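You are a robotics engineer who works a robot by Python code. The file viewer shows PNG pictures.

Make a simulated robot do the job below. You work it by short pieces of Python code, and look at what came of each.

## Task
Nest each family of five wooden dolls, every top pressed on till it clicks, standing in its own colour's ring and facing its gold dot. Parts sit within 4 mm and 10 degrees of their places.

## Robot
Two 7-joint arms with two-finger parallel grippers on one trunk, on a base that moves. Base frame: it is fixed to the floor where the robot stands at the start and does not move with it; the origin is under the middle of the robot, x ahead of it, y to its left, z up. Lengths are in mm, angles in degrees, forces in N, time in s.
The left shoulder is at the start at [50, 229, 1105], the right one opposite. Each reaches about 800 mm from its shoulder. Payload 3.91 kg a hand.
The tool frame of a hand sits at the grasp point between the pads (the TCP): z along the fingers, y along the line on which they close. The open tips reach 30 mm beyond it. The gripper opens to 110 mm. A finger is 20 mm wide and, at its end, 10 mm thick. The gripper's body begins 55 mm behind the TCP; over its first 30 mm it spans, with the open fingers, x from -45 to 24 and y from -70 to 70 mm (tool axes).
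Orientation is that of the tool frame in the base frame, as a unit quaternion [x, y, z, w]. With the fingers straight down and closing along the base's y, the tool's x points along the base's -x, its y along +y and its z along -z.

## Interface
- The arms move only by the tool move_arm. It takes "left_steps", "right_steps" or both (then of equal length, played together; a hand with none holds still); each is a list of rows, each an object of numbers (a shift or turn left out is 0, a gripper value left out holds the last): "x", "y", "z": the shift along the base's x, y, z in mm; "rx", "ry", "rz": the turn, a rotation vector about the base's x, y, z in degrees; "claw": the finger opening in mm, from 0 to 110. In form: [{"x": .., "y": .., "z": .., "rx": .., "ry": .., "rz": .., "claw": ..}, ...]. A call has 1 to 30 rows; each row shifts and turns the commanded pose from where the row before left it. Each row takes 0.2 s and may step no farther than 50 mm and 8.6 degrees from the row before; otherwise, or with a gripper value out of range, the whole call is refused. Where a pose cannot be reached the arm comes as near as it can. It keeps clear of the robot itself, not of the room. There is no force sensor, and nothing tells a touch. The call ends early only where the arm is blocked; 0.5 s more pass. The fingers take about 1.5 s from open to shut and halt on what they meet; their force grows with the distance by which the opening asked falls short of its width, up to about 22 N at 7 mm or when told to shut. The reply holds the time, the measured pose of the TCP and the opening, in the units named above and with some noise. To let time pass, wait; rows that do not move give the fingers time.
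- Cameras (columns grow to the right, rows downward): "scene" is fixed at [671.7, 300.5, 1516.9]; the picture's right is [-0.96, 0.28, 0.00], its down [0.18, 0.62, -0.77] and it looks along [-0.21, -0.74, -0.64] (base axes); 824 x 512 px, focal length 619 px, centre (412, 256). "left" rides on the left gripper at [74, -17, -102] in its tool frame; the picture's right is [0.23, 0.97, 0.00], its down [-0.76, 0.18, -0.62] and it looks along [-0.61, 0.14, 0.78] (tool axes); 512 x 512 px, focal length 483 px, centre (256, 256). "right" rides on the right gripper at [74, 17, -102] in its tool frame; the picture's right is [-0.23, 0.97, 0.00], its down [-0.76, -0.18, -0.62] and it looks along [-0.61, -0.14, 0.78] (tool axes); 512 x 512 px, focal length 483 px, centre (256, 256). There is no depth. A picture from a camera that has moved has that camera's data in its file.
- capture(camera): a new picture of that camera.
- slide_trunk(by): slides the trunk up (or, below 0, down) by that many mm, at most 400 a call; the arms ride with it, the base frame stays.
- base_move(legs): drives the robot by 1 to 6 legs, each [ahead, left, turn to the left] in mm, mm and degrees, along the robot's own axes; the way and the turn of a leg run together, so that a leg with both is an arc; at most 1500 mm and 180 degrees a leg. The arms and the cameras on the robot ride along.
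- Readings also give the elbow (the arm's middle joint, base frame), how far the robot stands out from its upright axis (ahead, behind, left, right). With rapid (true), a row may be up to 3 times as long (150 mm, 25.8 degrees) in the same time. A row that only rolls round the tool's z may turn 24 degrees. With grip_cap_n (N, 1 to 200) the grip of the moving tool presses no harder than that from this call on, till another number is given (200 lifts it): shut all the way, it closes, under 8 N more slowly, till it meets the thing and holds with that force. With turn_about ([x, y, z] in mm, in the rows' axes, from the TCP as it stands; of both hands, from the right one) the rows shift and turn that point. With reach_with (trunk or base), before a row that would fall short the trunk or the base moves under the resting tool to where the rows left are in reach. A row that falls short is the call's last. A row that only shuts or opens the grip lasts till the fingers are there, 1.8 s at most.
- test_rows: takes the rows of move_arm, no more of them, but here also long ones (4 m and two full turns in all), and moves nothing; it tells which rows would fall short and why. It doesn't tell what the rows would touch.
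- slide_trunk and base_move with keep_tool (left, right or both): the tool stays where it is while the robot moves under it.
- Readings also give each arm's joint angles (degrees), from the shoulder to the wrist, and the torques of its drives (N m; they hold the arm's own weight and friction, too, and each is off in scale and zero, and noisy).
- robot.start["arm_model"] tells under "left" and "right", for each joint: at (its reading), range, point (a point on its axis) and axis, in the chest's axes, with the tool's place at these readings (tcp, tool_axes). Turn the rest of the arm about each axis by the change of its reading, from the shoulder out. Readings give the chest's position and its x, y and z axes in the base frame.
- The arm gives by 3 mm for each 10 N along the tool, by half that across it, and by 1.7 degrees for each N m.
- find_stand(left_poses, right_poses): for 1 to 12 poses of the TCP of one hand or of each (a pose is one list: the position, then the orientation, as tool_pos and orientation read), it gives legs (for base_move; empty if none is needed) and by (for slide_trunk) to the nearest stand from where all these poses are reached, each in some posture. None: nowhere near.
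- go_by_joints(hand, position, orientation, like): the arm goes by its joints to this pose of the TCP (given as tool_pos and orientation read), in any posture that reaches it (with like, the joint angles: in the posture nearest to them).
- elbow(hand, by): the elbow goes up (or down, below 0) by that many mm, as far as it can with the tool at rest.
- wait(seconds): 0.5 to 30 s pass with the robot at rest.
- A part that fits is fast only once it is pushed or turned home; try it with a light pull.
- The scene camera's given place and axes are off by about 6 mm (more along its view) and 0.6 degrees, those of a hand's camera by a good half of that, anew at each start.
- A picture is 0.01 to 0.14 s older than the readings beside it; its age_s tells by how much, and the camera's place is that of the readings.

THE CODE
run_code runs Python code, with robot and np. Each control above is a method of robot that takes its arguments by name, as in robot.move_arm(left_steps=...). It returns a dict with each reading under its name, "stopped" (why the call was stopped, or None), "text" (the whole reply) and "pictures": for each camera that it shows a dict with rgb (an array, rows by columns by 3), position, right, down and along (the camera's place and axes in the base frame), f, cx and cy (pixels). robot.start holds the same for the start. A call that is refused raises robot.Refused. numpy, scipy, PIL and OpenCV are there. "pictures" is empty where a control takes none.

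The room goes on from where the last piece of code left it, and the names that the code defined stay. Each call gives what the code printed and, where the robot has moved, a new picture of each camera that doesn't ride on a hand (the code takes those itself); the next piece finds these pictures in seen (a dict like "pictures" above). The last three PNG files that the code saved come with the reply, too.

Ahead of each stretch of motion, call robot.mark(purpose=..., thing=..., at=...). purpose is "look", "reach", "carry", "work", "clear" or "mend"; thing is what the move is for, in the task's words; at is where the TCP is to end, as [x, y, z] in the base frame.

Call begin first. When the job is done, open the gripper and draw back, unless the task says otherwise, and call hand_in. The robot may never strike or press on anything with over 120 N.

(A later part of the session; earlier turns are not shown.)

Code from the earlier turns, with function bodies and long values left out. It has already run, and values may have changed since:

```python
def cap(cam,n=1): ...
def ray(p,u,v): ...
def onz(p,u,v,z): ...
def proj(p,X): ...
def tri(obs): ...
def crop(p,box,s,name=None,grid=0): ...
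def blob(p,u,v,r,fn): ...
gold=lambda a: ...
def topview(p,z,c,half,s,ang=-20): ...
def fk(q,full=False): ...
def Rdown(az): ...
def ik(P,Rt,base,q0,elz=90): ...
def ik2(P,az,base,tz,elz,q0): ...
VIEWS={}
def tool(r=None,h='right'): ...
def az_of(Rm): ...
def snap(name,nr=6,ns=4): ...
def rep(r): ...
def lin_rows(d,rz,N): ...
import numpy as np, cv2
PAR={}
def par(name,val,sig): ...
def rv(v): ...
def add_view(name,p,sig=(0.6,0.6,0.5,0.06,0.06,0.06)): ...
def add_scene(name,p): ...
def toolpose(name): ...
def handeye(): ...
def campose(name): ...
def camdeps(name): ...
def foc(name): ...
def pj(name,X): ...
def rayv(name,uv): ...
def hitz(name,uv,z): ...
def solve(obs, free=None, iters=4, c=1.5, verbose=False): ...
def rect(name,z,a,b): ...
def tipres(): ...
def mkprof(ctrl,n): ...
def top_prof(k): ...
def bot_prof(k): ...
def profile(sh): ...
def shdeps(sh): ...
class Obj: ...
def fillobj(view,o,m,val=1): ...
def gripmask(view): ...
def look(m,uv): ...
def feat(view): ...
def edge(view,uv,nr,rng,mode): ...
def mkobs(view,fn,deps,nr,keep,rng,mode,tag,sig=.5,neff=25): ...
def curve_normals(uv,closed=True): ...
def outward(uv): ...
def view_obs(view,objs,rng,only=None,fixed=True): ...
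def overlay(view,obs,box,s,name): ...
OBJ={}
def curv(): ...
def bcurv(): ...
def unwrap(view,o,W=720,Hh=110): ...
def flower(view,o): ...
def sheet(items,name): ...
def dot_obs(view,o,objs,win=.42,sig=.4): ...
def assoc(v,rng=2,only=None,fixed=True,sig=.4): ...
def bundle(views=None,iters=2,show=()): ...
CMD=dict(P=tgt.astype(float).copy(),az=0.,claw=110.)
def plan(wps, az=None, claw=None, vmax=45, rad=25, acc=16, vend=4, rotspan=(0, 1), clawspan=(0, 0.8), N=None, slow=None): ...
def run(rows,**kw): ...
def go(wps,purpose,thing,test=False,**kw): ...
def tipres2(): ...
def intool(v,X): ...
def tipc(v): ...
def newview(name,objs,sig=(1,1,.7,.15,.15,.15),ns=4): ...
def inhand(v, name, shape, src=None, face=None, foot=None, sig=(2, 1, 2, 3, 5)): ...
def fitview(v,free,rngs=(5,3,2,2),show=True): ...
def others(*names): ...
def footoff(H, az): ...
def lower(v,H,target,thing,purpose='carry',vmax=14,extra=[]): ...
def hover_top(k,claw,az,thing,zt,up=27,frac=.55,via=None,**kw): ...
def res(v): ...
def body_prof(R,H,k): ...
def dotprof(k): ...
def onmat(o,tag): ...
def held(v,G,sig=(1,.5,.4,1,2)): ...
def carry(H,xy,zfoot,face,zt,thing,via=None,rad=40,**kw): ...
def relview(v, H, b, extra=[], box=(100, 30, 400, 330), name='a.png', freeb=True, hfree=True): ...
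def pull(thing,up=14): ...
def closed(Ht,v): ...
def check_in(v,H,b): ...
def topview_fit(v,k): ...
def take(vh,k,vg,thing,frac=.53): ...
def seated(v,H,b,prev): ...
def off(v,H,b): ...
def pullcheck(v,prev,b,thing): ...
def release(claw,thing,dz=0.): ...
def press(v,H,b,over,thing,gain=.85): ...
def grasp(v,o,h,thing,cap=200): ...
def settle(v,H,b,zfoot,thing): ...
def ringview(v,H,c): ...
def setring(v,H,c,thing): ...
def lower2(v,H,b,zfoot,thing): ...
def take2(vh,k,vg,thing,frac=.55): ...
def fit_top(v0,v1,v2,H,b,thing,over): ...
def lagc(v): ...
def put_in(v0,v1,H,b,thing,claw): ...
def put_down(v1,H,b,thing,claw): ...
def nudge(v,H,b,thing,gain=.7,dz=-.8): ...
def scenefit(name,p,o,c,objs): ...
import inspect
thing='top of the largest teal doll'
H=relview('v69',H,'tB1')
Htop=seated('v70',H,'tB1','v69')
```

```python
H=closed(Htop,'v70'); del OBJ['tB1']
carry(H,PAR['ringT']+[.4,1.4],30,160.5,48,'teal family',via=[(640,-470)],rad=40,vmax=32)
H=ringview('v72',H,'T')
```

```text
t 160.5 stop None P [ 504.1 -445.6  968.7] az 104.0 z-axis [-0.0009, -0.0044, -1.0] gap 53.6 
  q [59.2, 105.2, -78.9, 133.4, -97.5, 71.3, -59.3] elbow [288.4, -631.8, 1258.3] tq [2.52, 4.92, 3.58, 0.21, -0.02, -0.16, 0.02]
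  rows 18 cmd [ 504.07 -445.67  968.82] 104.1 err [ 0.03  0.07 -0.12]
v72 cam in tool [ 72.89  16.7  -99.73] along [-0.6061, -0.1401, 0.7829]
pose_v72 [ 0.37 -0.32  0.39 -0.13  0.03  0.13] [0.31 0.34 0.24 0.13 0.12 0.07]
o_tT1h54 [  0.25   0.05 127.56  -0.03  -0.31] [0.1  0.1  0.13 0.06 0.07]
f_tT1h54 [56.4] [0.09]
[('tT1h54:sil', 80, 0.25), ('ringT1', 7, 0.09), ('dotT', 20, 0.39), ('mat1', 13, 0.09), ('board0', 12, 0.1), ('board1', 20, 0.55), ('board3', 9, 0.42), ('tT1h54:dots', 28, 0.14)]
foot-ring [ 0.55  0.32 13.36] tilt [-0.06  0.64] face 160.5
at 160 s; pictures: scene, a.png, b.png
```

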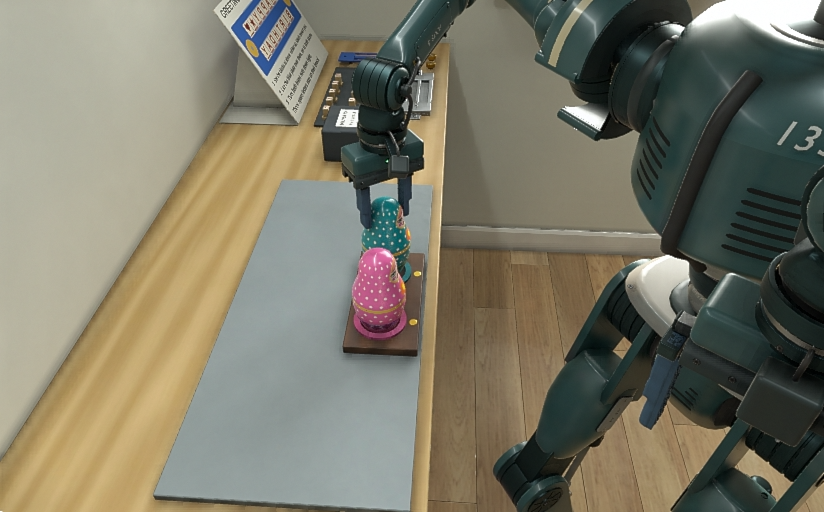

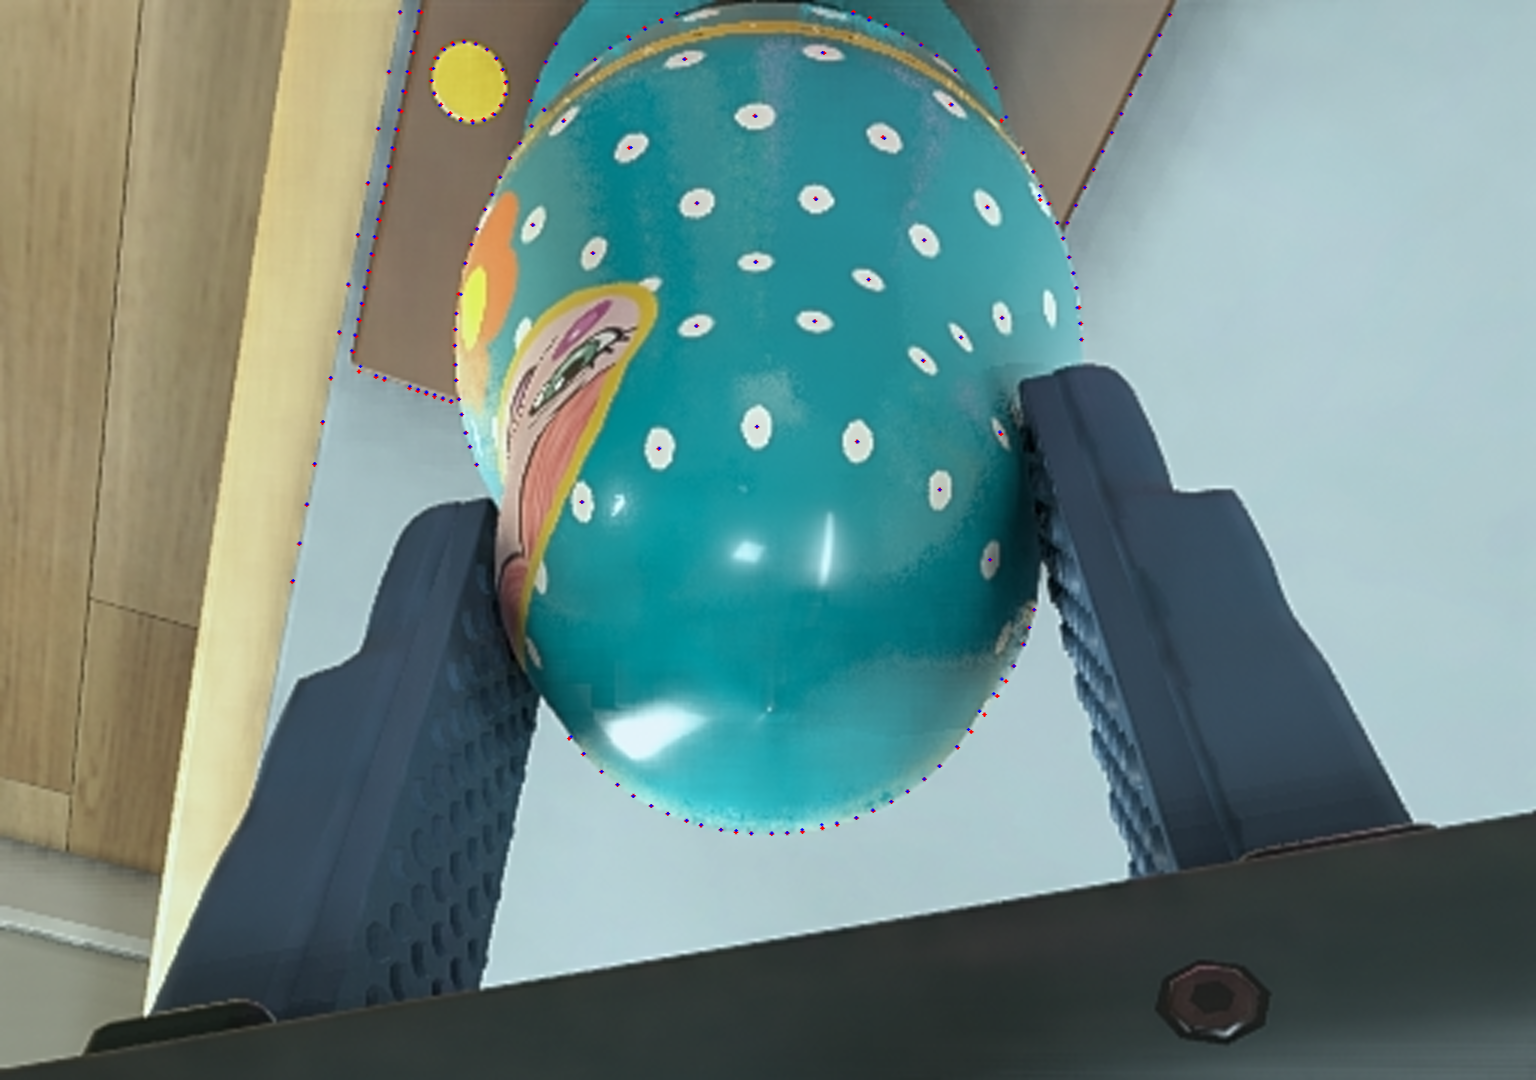

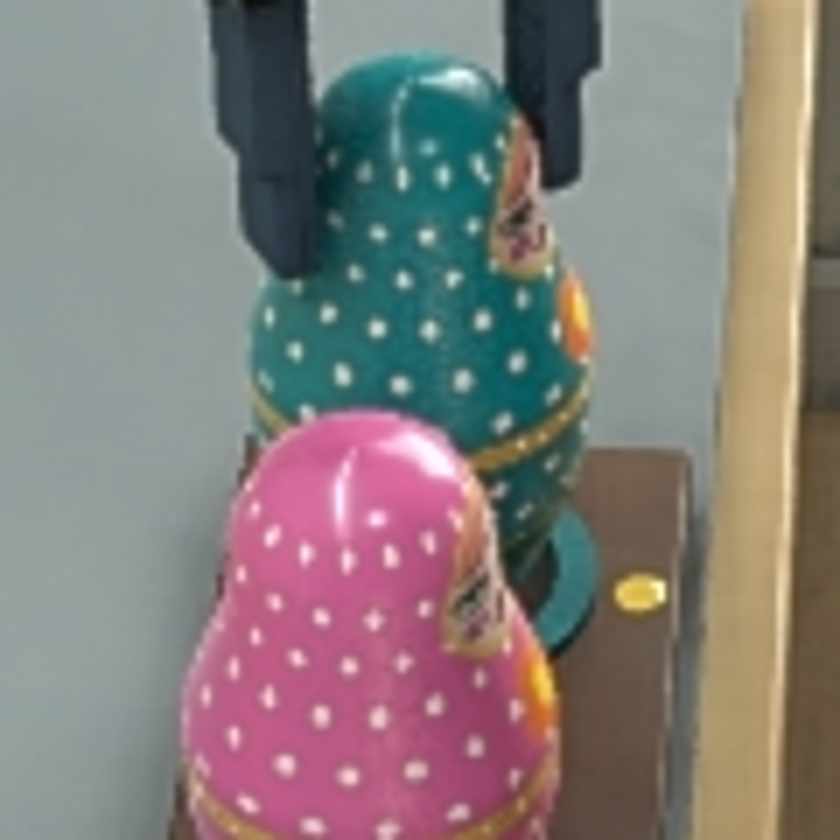

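```python
setring('v72',H,'T','teal family'); H=ringview('v73',H,'T')
```

```text
shift [ -0.33  -0.11 -14.03]
t 161.3 stop None P [ 504.8 -447.1  955.7] az 104.0 z-axis [-0.0037, -0.0047, -1.0] gap 53.6 
  q [57.9, 104.2, -80.5, 132.8, -99.6, 69.1, -58.5] elbow [291.6, -629.7, 1255.5] tq [3.15, 5.53, 3.83, 0.68, 0.13, 0.01, -0.04]
  rows 3 cmd [ 503.74 -445.79  954.79] 104.1 err [ 1.06 -1.31  0.91]
v73 cam in tool [  73.33   16.   -101.85] along [-0.6061, -0.1372, 0.7835]
pose_v73 [-0.65  1.01 -0.87 -0.09  0.08  0.12] [0.28 0.31 0.22 0.13 0.11 0.07]
o_tT1h55 [  0.24   0.06 127.53  -0.04  -0.33] [0.1  0.1  0.13 0.06 0.07]
f_tT1h55 [56.39] [0.09]
[('tT1h55:sil', 81, 0.32), ('ringT1', 6, 0.18), ('dotT', 20, 0.44), ('mat1', 12, 0.1), ('board0', 13, 0.13), ('board1', 21, 0.61), ('board3', 13, 0.26), ('tT1h55:dots', 28, 0.14)]
foot-ring [-0.32  0.41  0.14] tilt [0.09 0.61] face 160.6
at 161 s; pictures: scene, a.png, b.png
```

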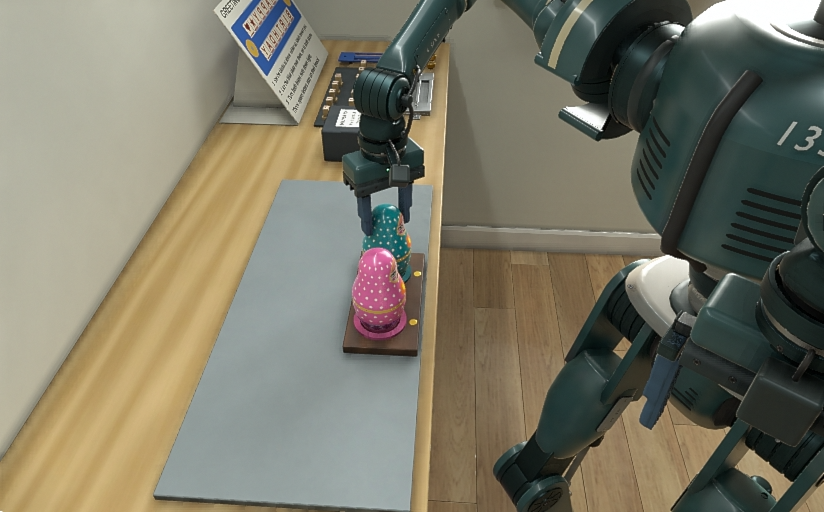

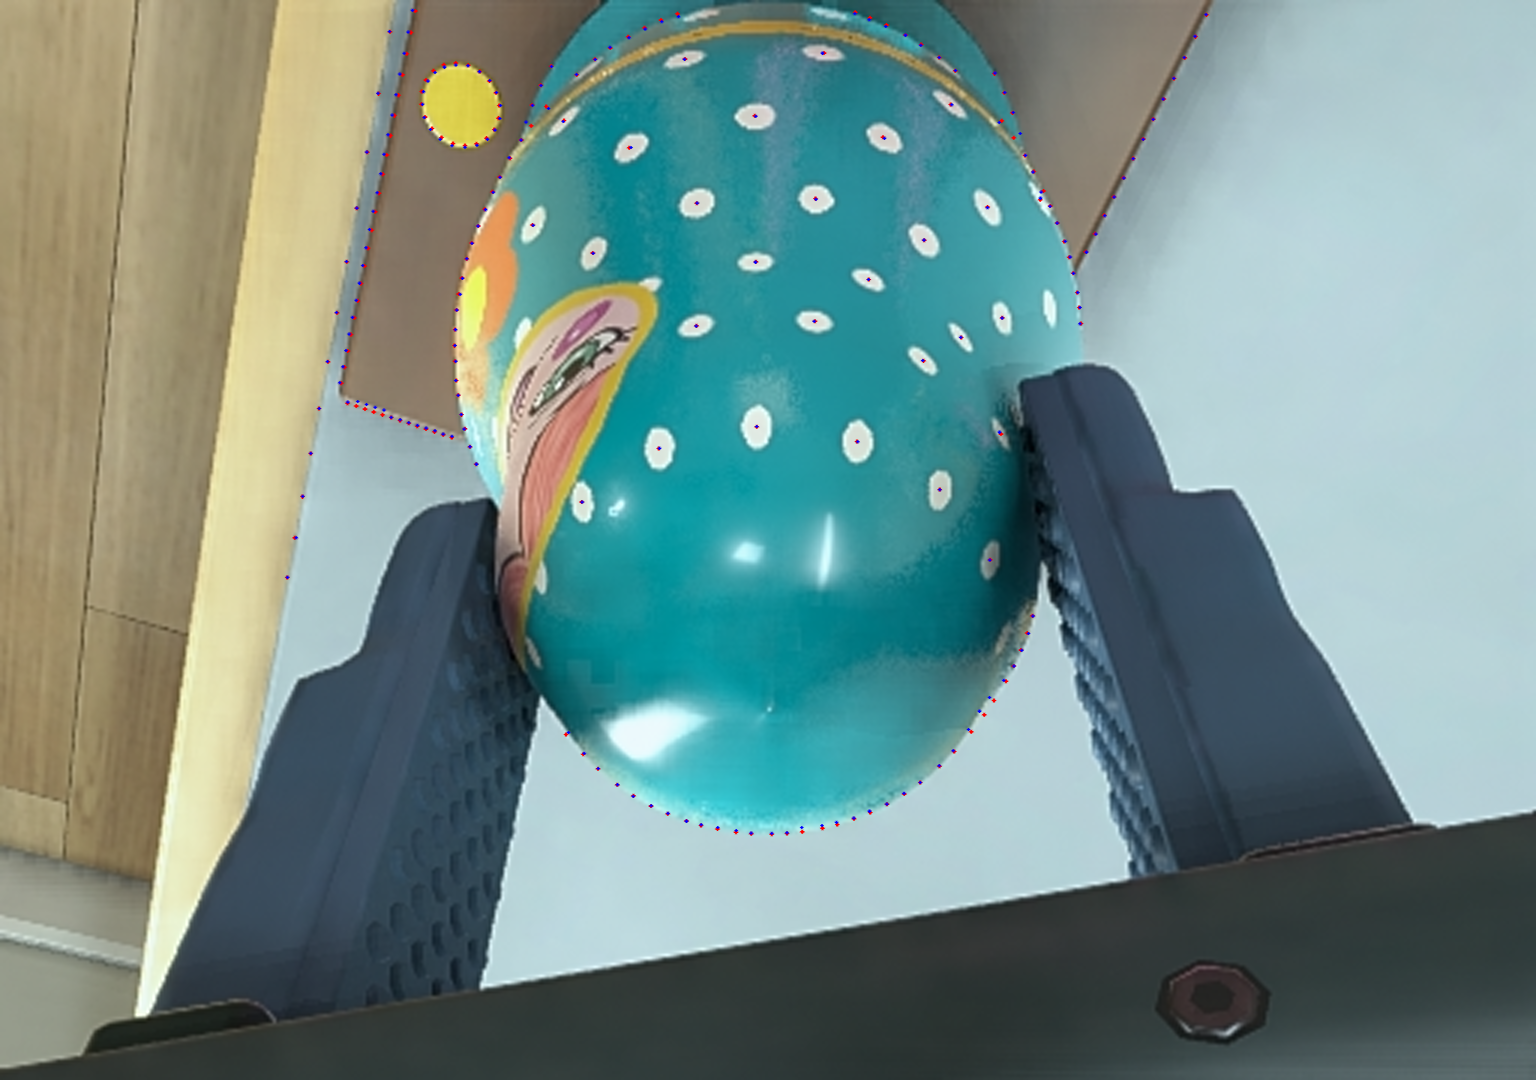

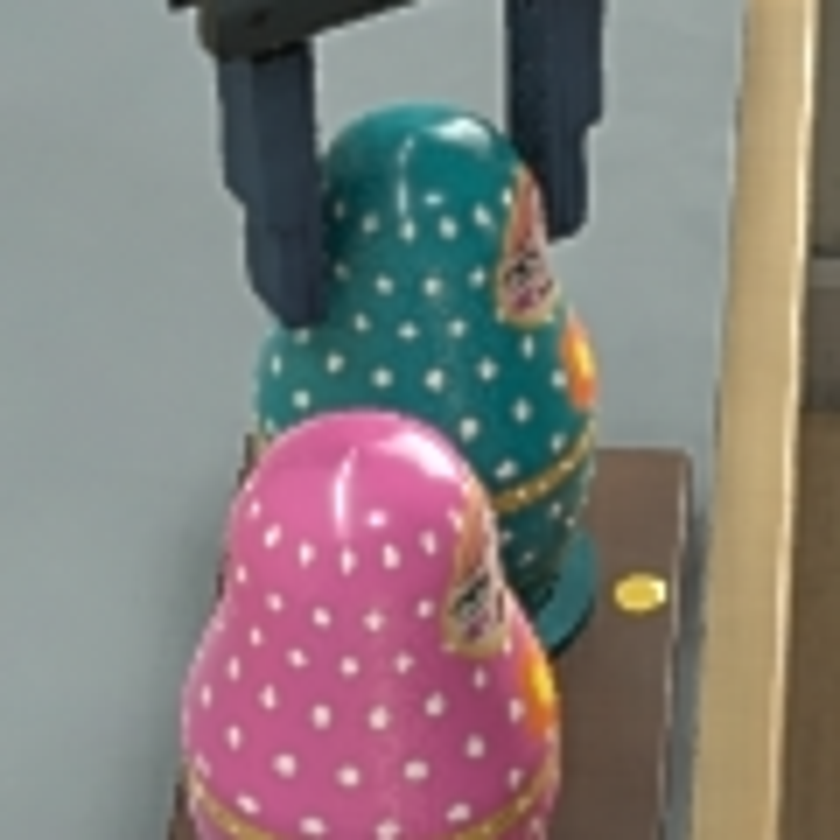

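```python
P,R=H.pose('v73'); print(P)
print(CMD)
r=go([(503.7,-445.8,1035),(490,-540,1085)],'clear','teal family',test=True,rad=30)
print(r if not isinstance(r,dict) else r.get('text'))
```

```text
[ 503.54 -446.85  827.14]
{'P': array([ 503.74, -445.79,  954.79]), 'az': 104.06559500335126, 'claw': 0.0}
t 163.2 stop None P [ 490.9 -542.5 1084.9] az 104.1 z-axis [0.0012, 0.0016, -1.0] gap 53.6 
  q [69.9, 121.4, -67.9, 124.2, -78.8, 88.1, -85.1] elbow [200.6, -624.6, 1280.3] tq [-0.4, 4.41, 4.25, -0.94, 0.04, 0.02, -0.01]
  rows 7 cmd [ 490. -540. 1085.] 104.1 err [ 0.9 -2.5 -0.1]
time_s: 163.2
left_tool_pos: [399.7, 140.5, 1160.8]
left_orientation: [-0.296, 0.955, 0.002, 0.0]
left_finger_gap: 109.8
left_joint angles: [107.3, 55.0, -79.3, 132.8, -65.5, 101.2, -79.0]
left_joint torques: [7.35, -0.86, 3.7, -3.44, -0.08, -0.05, 0.02]
left_elbow: [268.4, 399.6, 1286.2]
right_tool_pos: [490.9, -542.5, 1084.9]
right_orientation: [0.615, 0.789, 0.001, 0.0]
right_finger_gap: 53.6
right_joint angles: [69.9, 121.4, -67.9, 124.2, -78.8, 88.1, -85.1]
right_joint torques: [-0.4, 4.41, 4.25, -0.94, 0.04, 0.02, -0.01]
right_elbow: [200.6, -624.6, 1280.3]
right joints allow a turn about the tool's z of: [260.0, -80.0]
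trunk travel left (down, up): [-445.0, 58.0]
robot x, y, heading: [157.4, -116.4, 14.5]
stands out: [345.0, 295.0, 534.0, 565.0]
chest position: [158.1, -112.8, 1223.9]
chest axes: [[0.9684, 0.2496, -0.0001], [-0.2496, 0.9684, 0.0001], [0.0001, -0.0001, 1.0]]
at 163 s; pictures: scene
```

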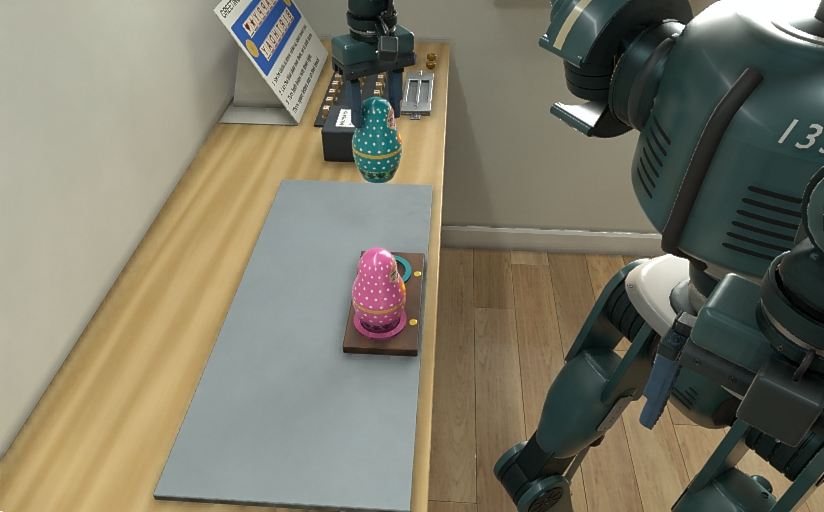

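```python
newview('v74')
print(type(VIEWS['v74']), list(VIEWS['v74'].keys()) if isinstance(VIEWS['v74'],dict) else dir(VIEWS['v74']))
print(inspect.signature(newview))
import dis
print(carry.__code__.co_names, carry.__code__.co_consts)
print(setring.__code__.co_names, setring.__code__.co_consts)
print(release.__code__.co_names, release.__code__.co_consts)
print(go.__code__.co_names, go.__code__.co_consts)
```

```text
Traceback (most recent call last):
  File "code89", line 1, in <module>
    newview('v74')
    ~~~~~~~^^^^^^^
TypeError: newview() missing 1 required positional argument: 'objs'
at 163 s; pictures: none, as the robot has not moved
```

```python
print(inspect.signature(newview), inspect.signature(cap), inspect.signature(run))
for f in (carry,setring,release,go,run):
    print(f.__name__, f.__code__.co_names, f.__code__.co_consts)
v=VIEWS['v73']; print(type(v), list(v.keys()) if isinstance(v,dict) else [a for a in dir(v) if not a.startswith('_')])
pn=cap('right',3)
print(type(pn), list(pn.keys()) if isinstance(pn,dict) else '')
from PIL import Image
Image.fromarray(np.clip(pn['rgb'],0,255).astype(np.uint8)).crop((0,0,512,360)).resize((1536,1080),Image.BICUBIC).save('a.png')
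```

```text
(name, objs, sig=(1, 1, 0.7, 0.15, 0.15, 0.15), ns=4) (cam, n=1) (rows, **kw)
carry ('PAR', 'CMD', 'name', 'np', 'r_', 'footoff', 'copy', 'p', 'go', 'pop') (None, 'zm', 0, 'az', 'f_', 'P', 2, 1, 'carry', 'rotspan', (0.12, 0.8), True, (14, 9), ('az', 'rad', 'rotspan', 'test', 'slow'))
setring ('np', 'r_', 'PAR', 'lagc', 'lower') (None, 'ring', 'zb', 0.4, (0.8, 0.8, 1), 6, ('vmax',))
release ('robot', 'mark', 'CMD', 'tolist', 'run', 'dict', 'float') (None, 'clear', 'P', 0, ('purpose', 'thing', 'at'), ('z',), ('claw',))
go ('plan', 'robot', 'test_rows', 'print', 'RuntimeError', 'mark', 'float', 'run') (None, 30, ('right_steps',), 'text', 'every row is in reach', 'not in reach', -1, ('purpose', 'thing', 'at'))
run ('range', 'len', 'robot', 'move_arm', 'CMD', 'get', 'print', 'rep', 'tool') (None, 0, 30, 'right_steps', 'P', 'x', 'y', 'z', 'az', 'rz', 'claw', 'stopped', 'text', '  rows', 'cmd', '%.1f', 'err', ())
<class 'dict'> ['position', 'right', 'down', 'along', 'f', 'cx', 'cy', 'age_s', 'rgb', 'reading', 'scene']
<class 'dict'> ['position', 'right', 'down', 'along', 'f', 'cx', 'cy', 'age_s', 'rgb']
at 163 s; pictures: a.png
```

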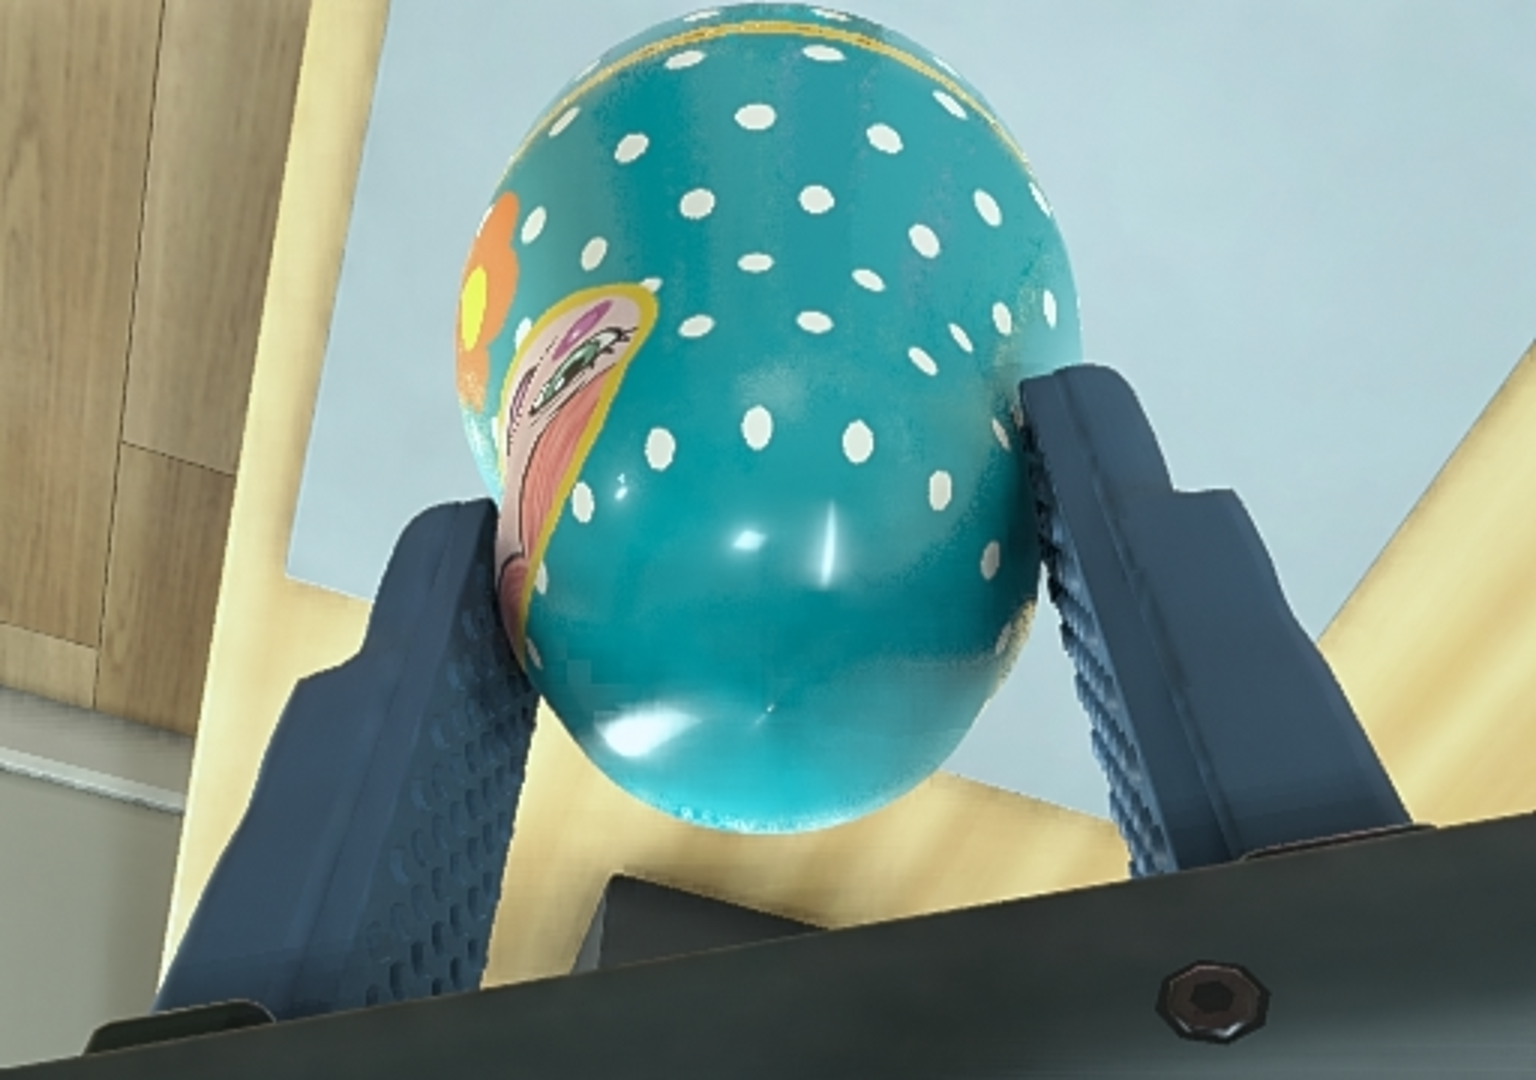

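```python
go([(503.8,-445.8,1005),(503.8,-445.8,966)],'mend','teal family',test=True,rad=25,vmax=32,slow=(14,9))
H=ringview('v75',H,'T')
```

```text
t 165.1 stop None P [ 503.5 -447.7  965.3] az 104.1 z-axis [0.0012, 0.0016, -1.0] gap 53.6 
  q [60.2, 104.9, -80.8, 133.1, -98.3, 70.5, -59.4] elbow [290.0, -632.7, 1256.6] tq [2.88, 5.61, 3.68, 0.54, 0.03, -0.13, -0.04]
  rows 8 cmd [ 503.8 -445.8  966. ] 104.1 err [-0.3 -1.9 -0.7]
v75 cam in tool [  74.21   18.4  -100.78] along [-0.6058, -0.1427, 0.7826]
pose_v75 [ 0.28  0.38 -0.5  -0.1   0.06  0.07] [0.3  0.33 0.23 0.13 0.11 0.07]
o_tT1h56 [  0.15  -0.01 127.56  -0.    -0.33] [0.1  0.1  0.13 0.06 0.07]
f_tT1h56 [56.37] [0.09]
[('tT1h56:sil', 81, 0.33), ('ringT1', 7, 0.08), ('dotT', 20, 0.31), ('mat1', 13, 0.13), ('board0', 12, 0.08), ('board1', 20, 0.59), ('board3', 12, 0.27), ('tT1h56:dots', 28, 0.17)]
foot-ring [0.32 0.43 9.61] tilt [-0.03  0.31] face 160.6
at 165 s; pictures: scene, a.png, b.png
```

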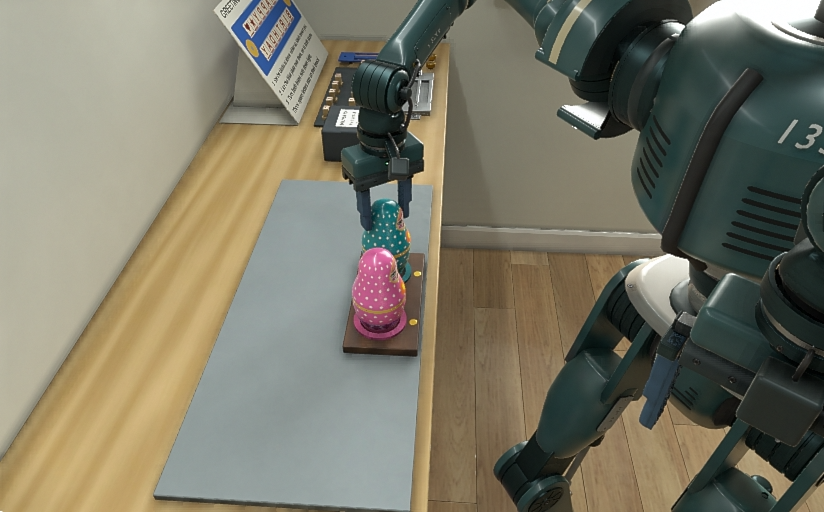

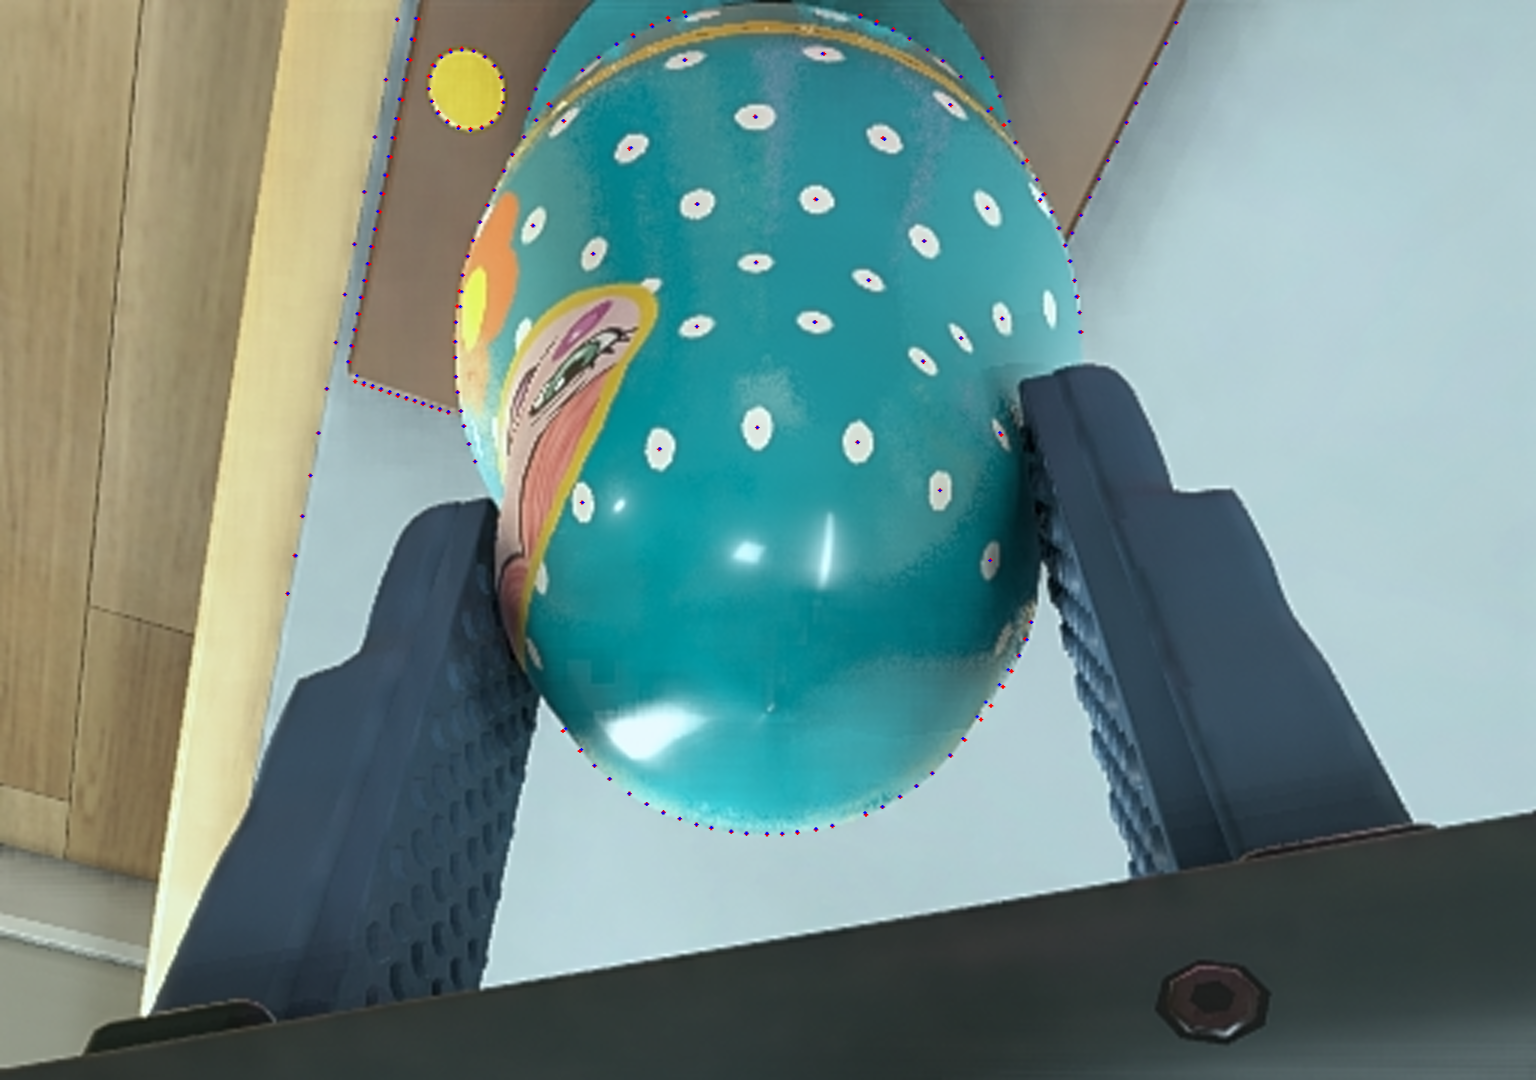

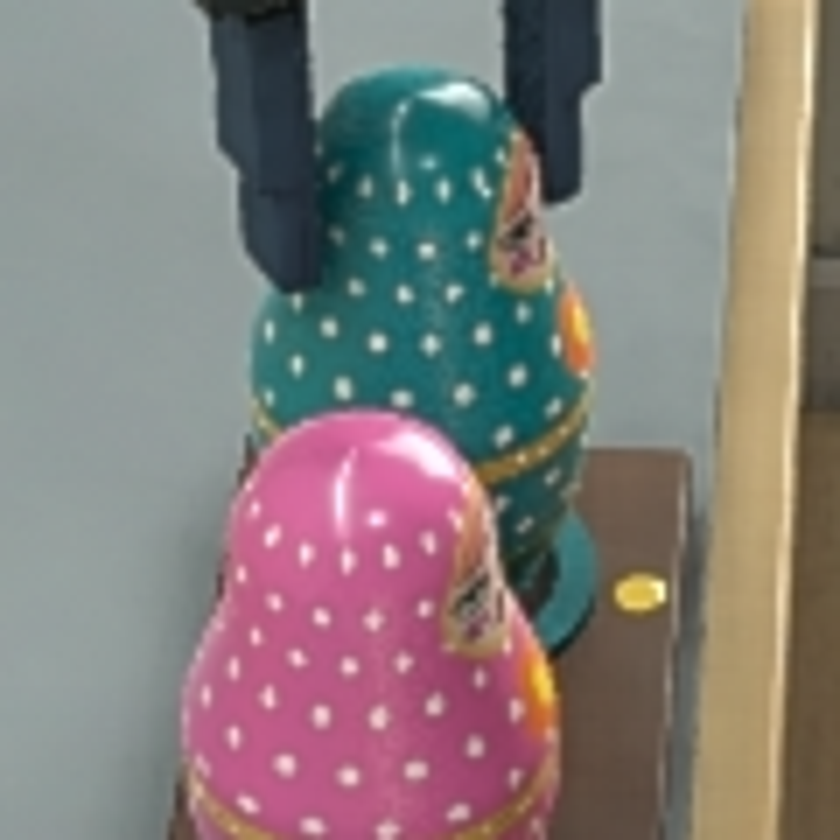

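```python
go([(503.7,-445.9,954.8)],'mend','teal family',vmax=6)
H=ringview('v76',H,'T')
```

```text
t 165.9 stop None P [ 502.4 -445.1  954.7] az 104.1 z-axis [0.0028, 0.0003, -1.0] gap 53.6 
  q [59.1, 104.1, -82.0, 132.7, -100.1, 68.9, -58.6] elbow [295.8, -630.0, 1253.1] tq [1.6, 4.41, 3.01, 1.15, 0.09, -0.1, 0.03]
  rows 2 cmd [ 503.7 -445.9  954.8] 104.1 err [-1.3  0.8 -0.1]
v76 cam in tool [  72.65   18.37 -101.47] along [-0.6074, -0.1447, 0.781]
pose_v76 [ 0.76 -0.51 -0.1  -0.16  0.05  0.08] [0.28 0.31 0.21 0.13 0.11 0.07]
o_tT1h57 [  0.23   0.02 127.56  -0.02  -0.28] [0.1  0.1  0.13 0.06 0.07]
f_tT1h57 [56.37] [0.08]
[('tT1h57:sil', 80, 0.32), ('ringT1', 6, 0.06), ('dotT', 20, 0.37), ('mat1', 12, 0.07), ('board0', 13, 0.14), ('board1', 21, 0.58), ('board3', 12, 0.29), ('tT1h57:dots', 28, 0.15)]
foot-ring [ 0.04  0.87 -0.15] tilt [-0.14  0.46] face 160.5
at 166 s; pictures: scene, a.png, b.png
```

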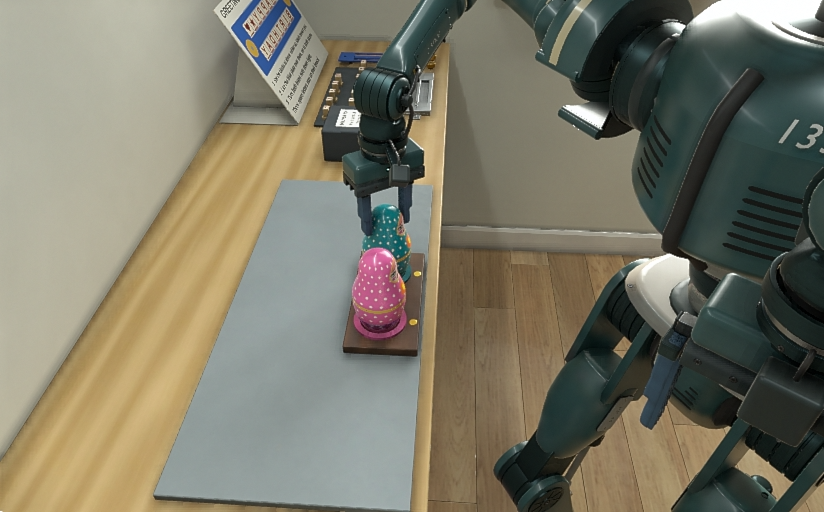

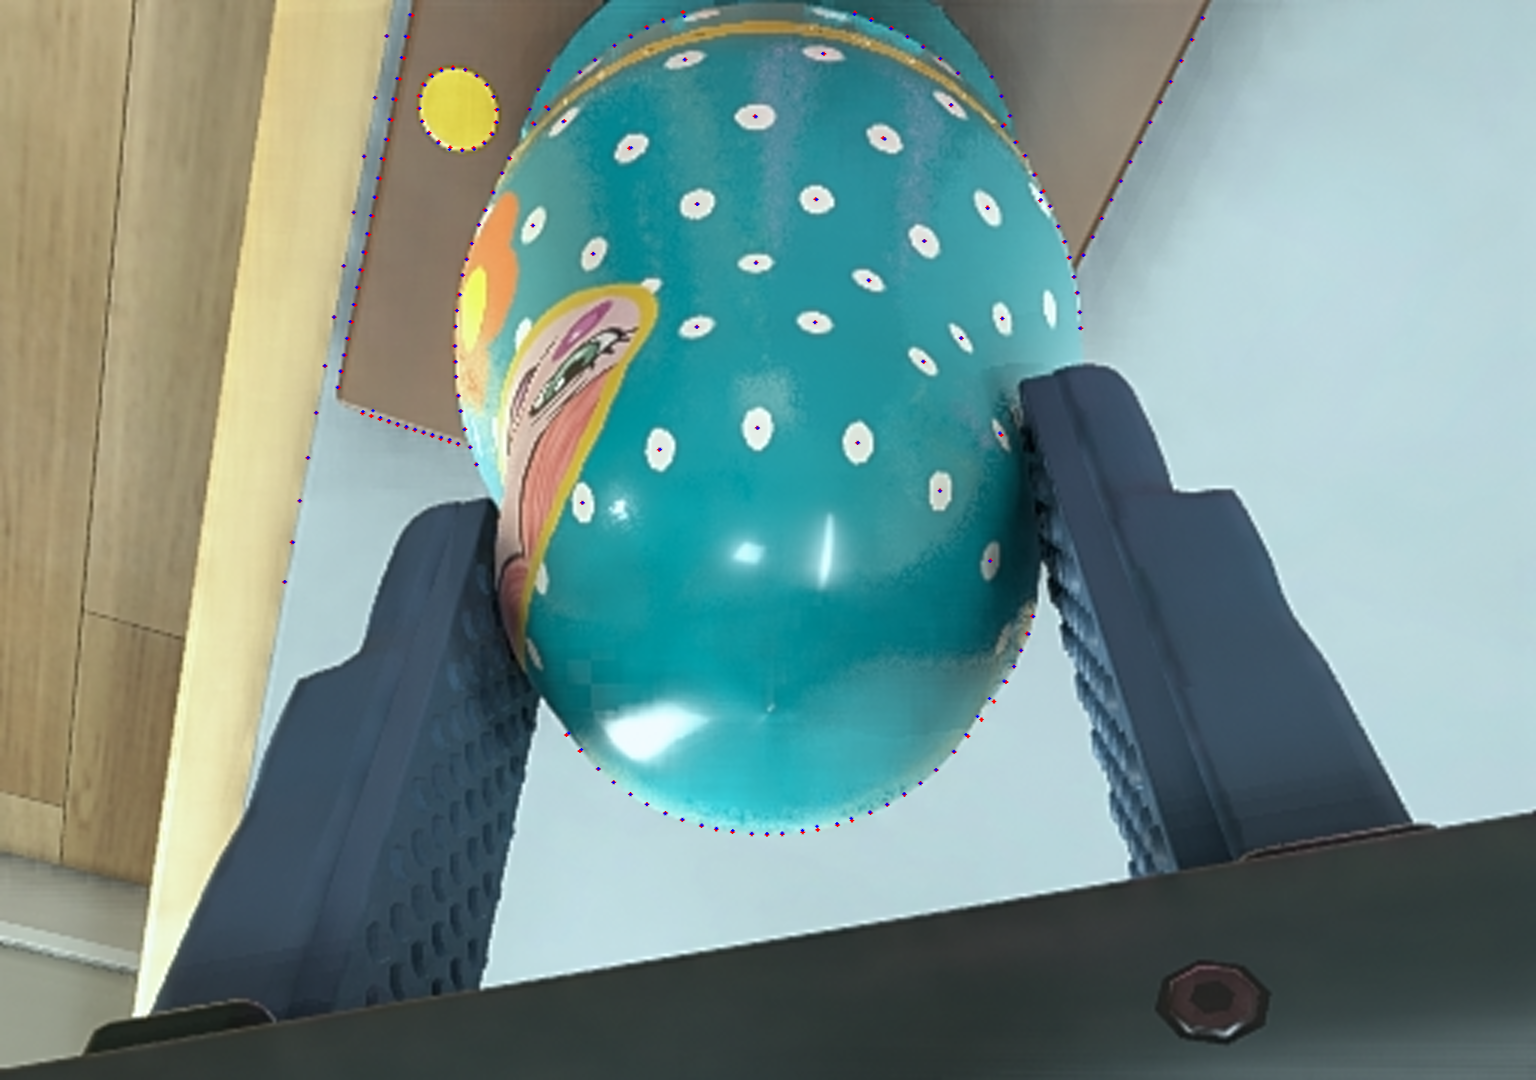

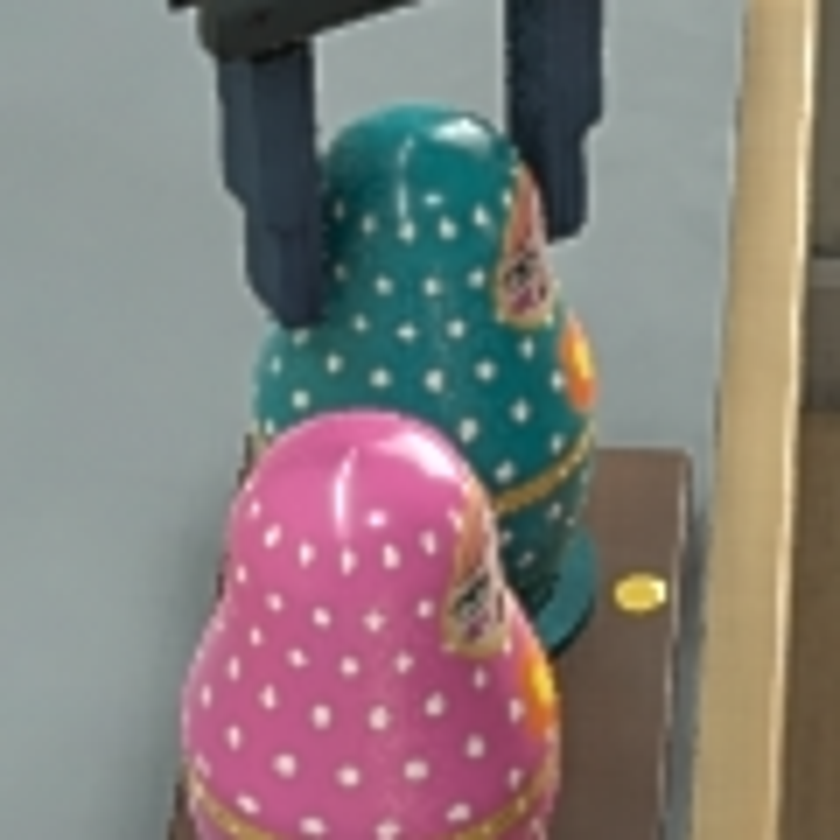

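```python
P,R=H.pose('v76')
release(72,'teal family')
assert CMD['claw']>=70
pr=cap('right',3)
Image.fromarray(np.clip(pr['rgb'],0,255).astype(np.uint8)).crop((0,0,512,360)).resize((1024,720),Image.BICUBIC).save('a.png')
go([(503.7,-445.9,1045),(490,-540,1090)],'clear','teal family',test=True,rad=30,claw=100)
par('o_tD1',np.r_[P[:2],PAR['zb'],0,0],[2,2,1,.5,.5]); par('f_tD1',160.5,5); OBJ['tD1']=Obj('tD1','D1','free')
ps=cap('scene',6)
Image.fromarray(np.clip(ps['rgb'],0,255).astype(np.uint8)).crop((320,190,450,370)).resize((910,1260),Image.BICUBIC).save('b.png')
```

```text
t 166.5 stop None P [ 504.1 -446.3  953.4] az 104.1 z-axis [0.0028, 0.0003, -1.0] gap 72.2 
  q [59.0, 104.0, -82.1, 132.7, -100.2, 68.8, -58.5] elbow [300.0, -633.8, 1256.3] tq [2.91, 5.21, 3.56, 0.72, 0.07, -0.11, -0.02]
  rows 1 cmd [ 503.7 -445.9  954.8] 104.1 err [ 0.4 -0.4 -1.4]
t 168.4 stop None P [ 490.1 -540.4 1090.6] az 104.1 z-axis [0.004, 0.0019, -1.0] gap 100.0 
  q [72.8, 120.9, -68.9, 124.8, -79.3, 90.0, -84.1] elbow [204.2, -624.2, 1276.8] tq [-0.96, 3.1, 4.3, -1.69, -0.03, 0.06, -0.03]
  rows 7 cmd [ 490. -540. 1090.] 104.1 err [ 0.1 -0.4  0.6]
at 168 s; pictures: scene, a.png, b.png
```

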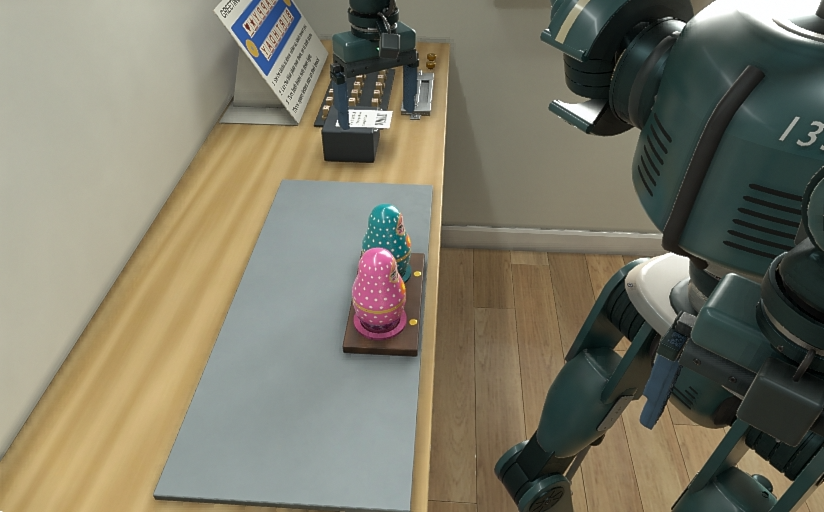

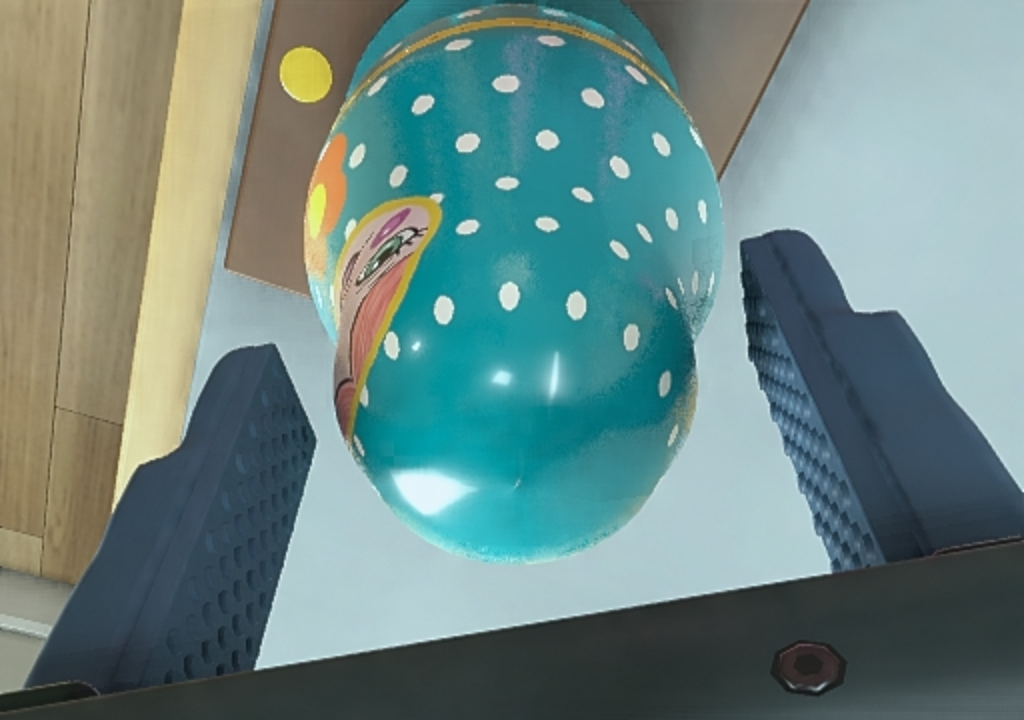

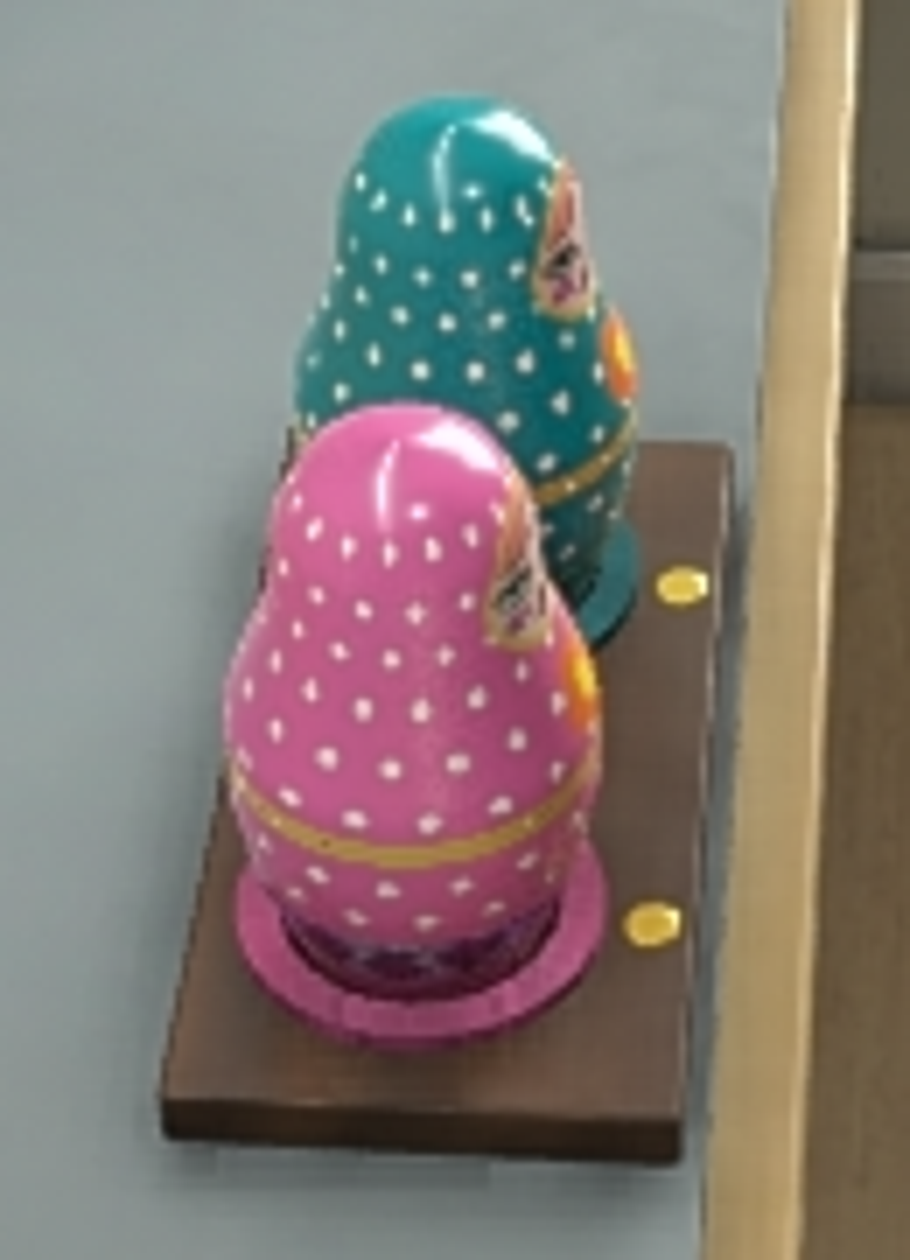

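```python
for nm,o,c in (('finT',OBJ['tD1'],'T'),('finP',OBJ['pD1'],'P')):
    try:
        r=scenefit(nm,ps,o,c,[OBJ['pD1'],OBJ['tD1']])
    except Exception as e:
        print(nm,'ERR',repr(e))
for k,c in (('tD1','T'),('pD1','P')):
    print(k,PAR['o_'+k],'off ring',PAR['o_'+k][:2]-PAR['ring'+c],'face',PAR['f_'+k])
print([k for k in OBJ])
```

```text
[('tD1:sil', 74, 0.25), ('tD1:dots', 28, 0.11)]
tD1 off ring [-0.34  1.63] z [0.02] tilt [0.05 0.1 ] face [159.86]
[('pD1:sil', 87, 0.49), ('pD1:dots', 35, 0.1)]
pD1 off ring [-0.08 -0.38] z [0.13] tilt [ 0.35 -0.05] face [160.68]
tD1 [ 503.53 -445.64  827.02    0.05    0.1 ] off ring [-0.34  1.63] face [159.86]
pD1 [ 540.46 -343.91  827.13    0.35   -0.05] off ring [-0.08 -0.38] face [160.68]
['pD1', 'tD1']
at 168 s; pictures: none, as the robot has not moved
```

Request:
hand_in()

```text
Handed in.
```

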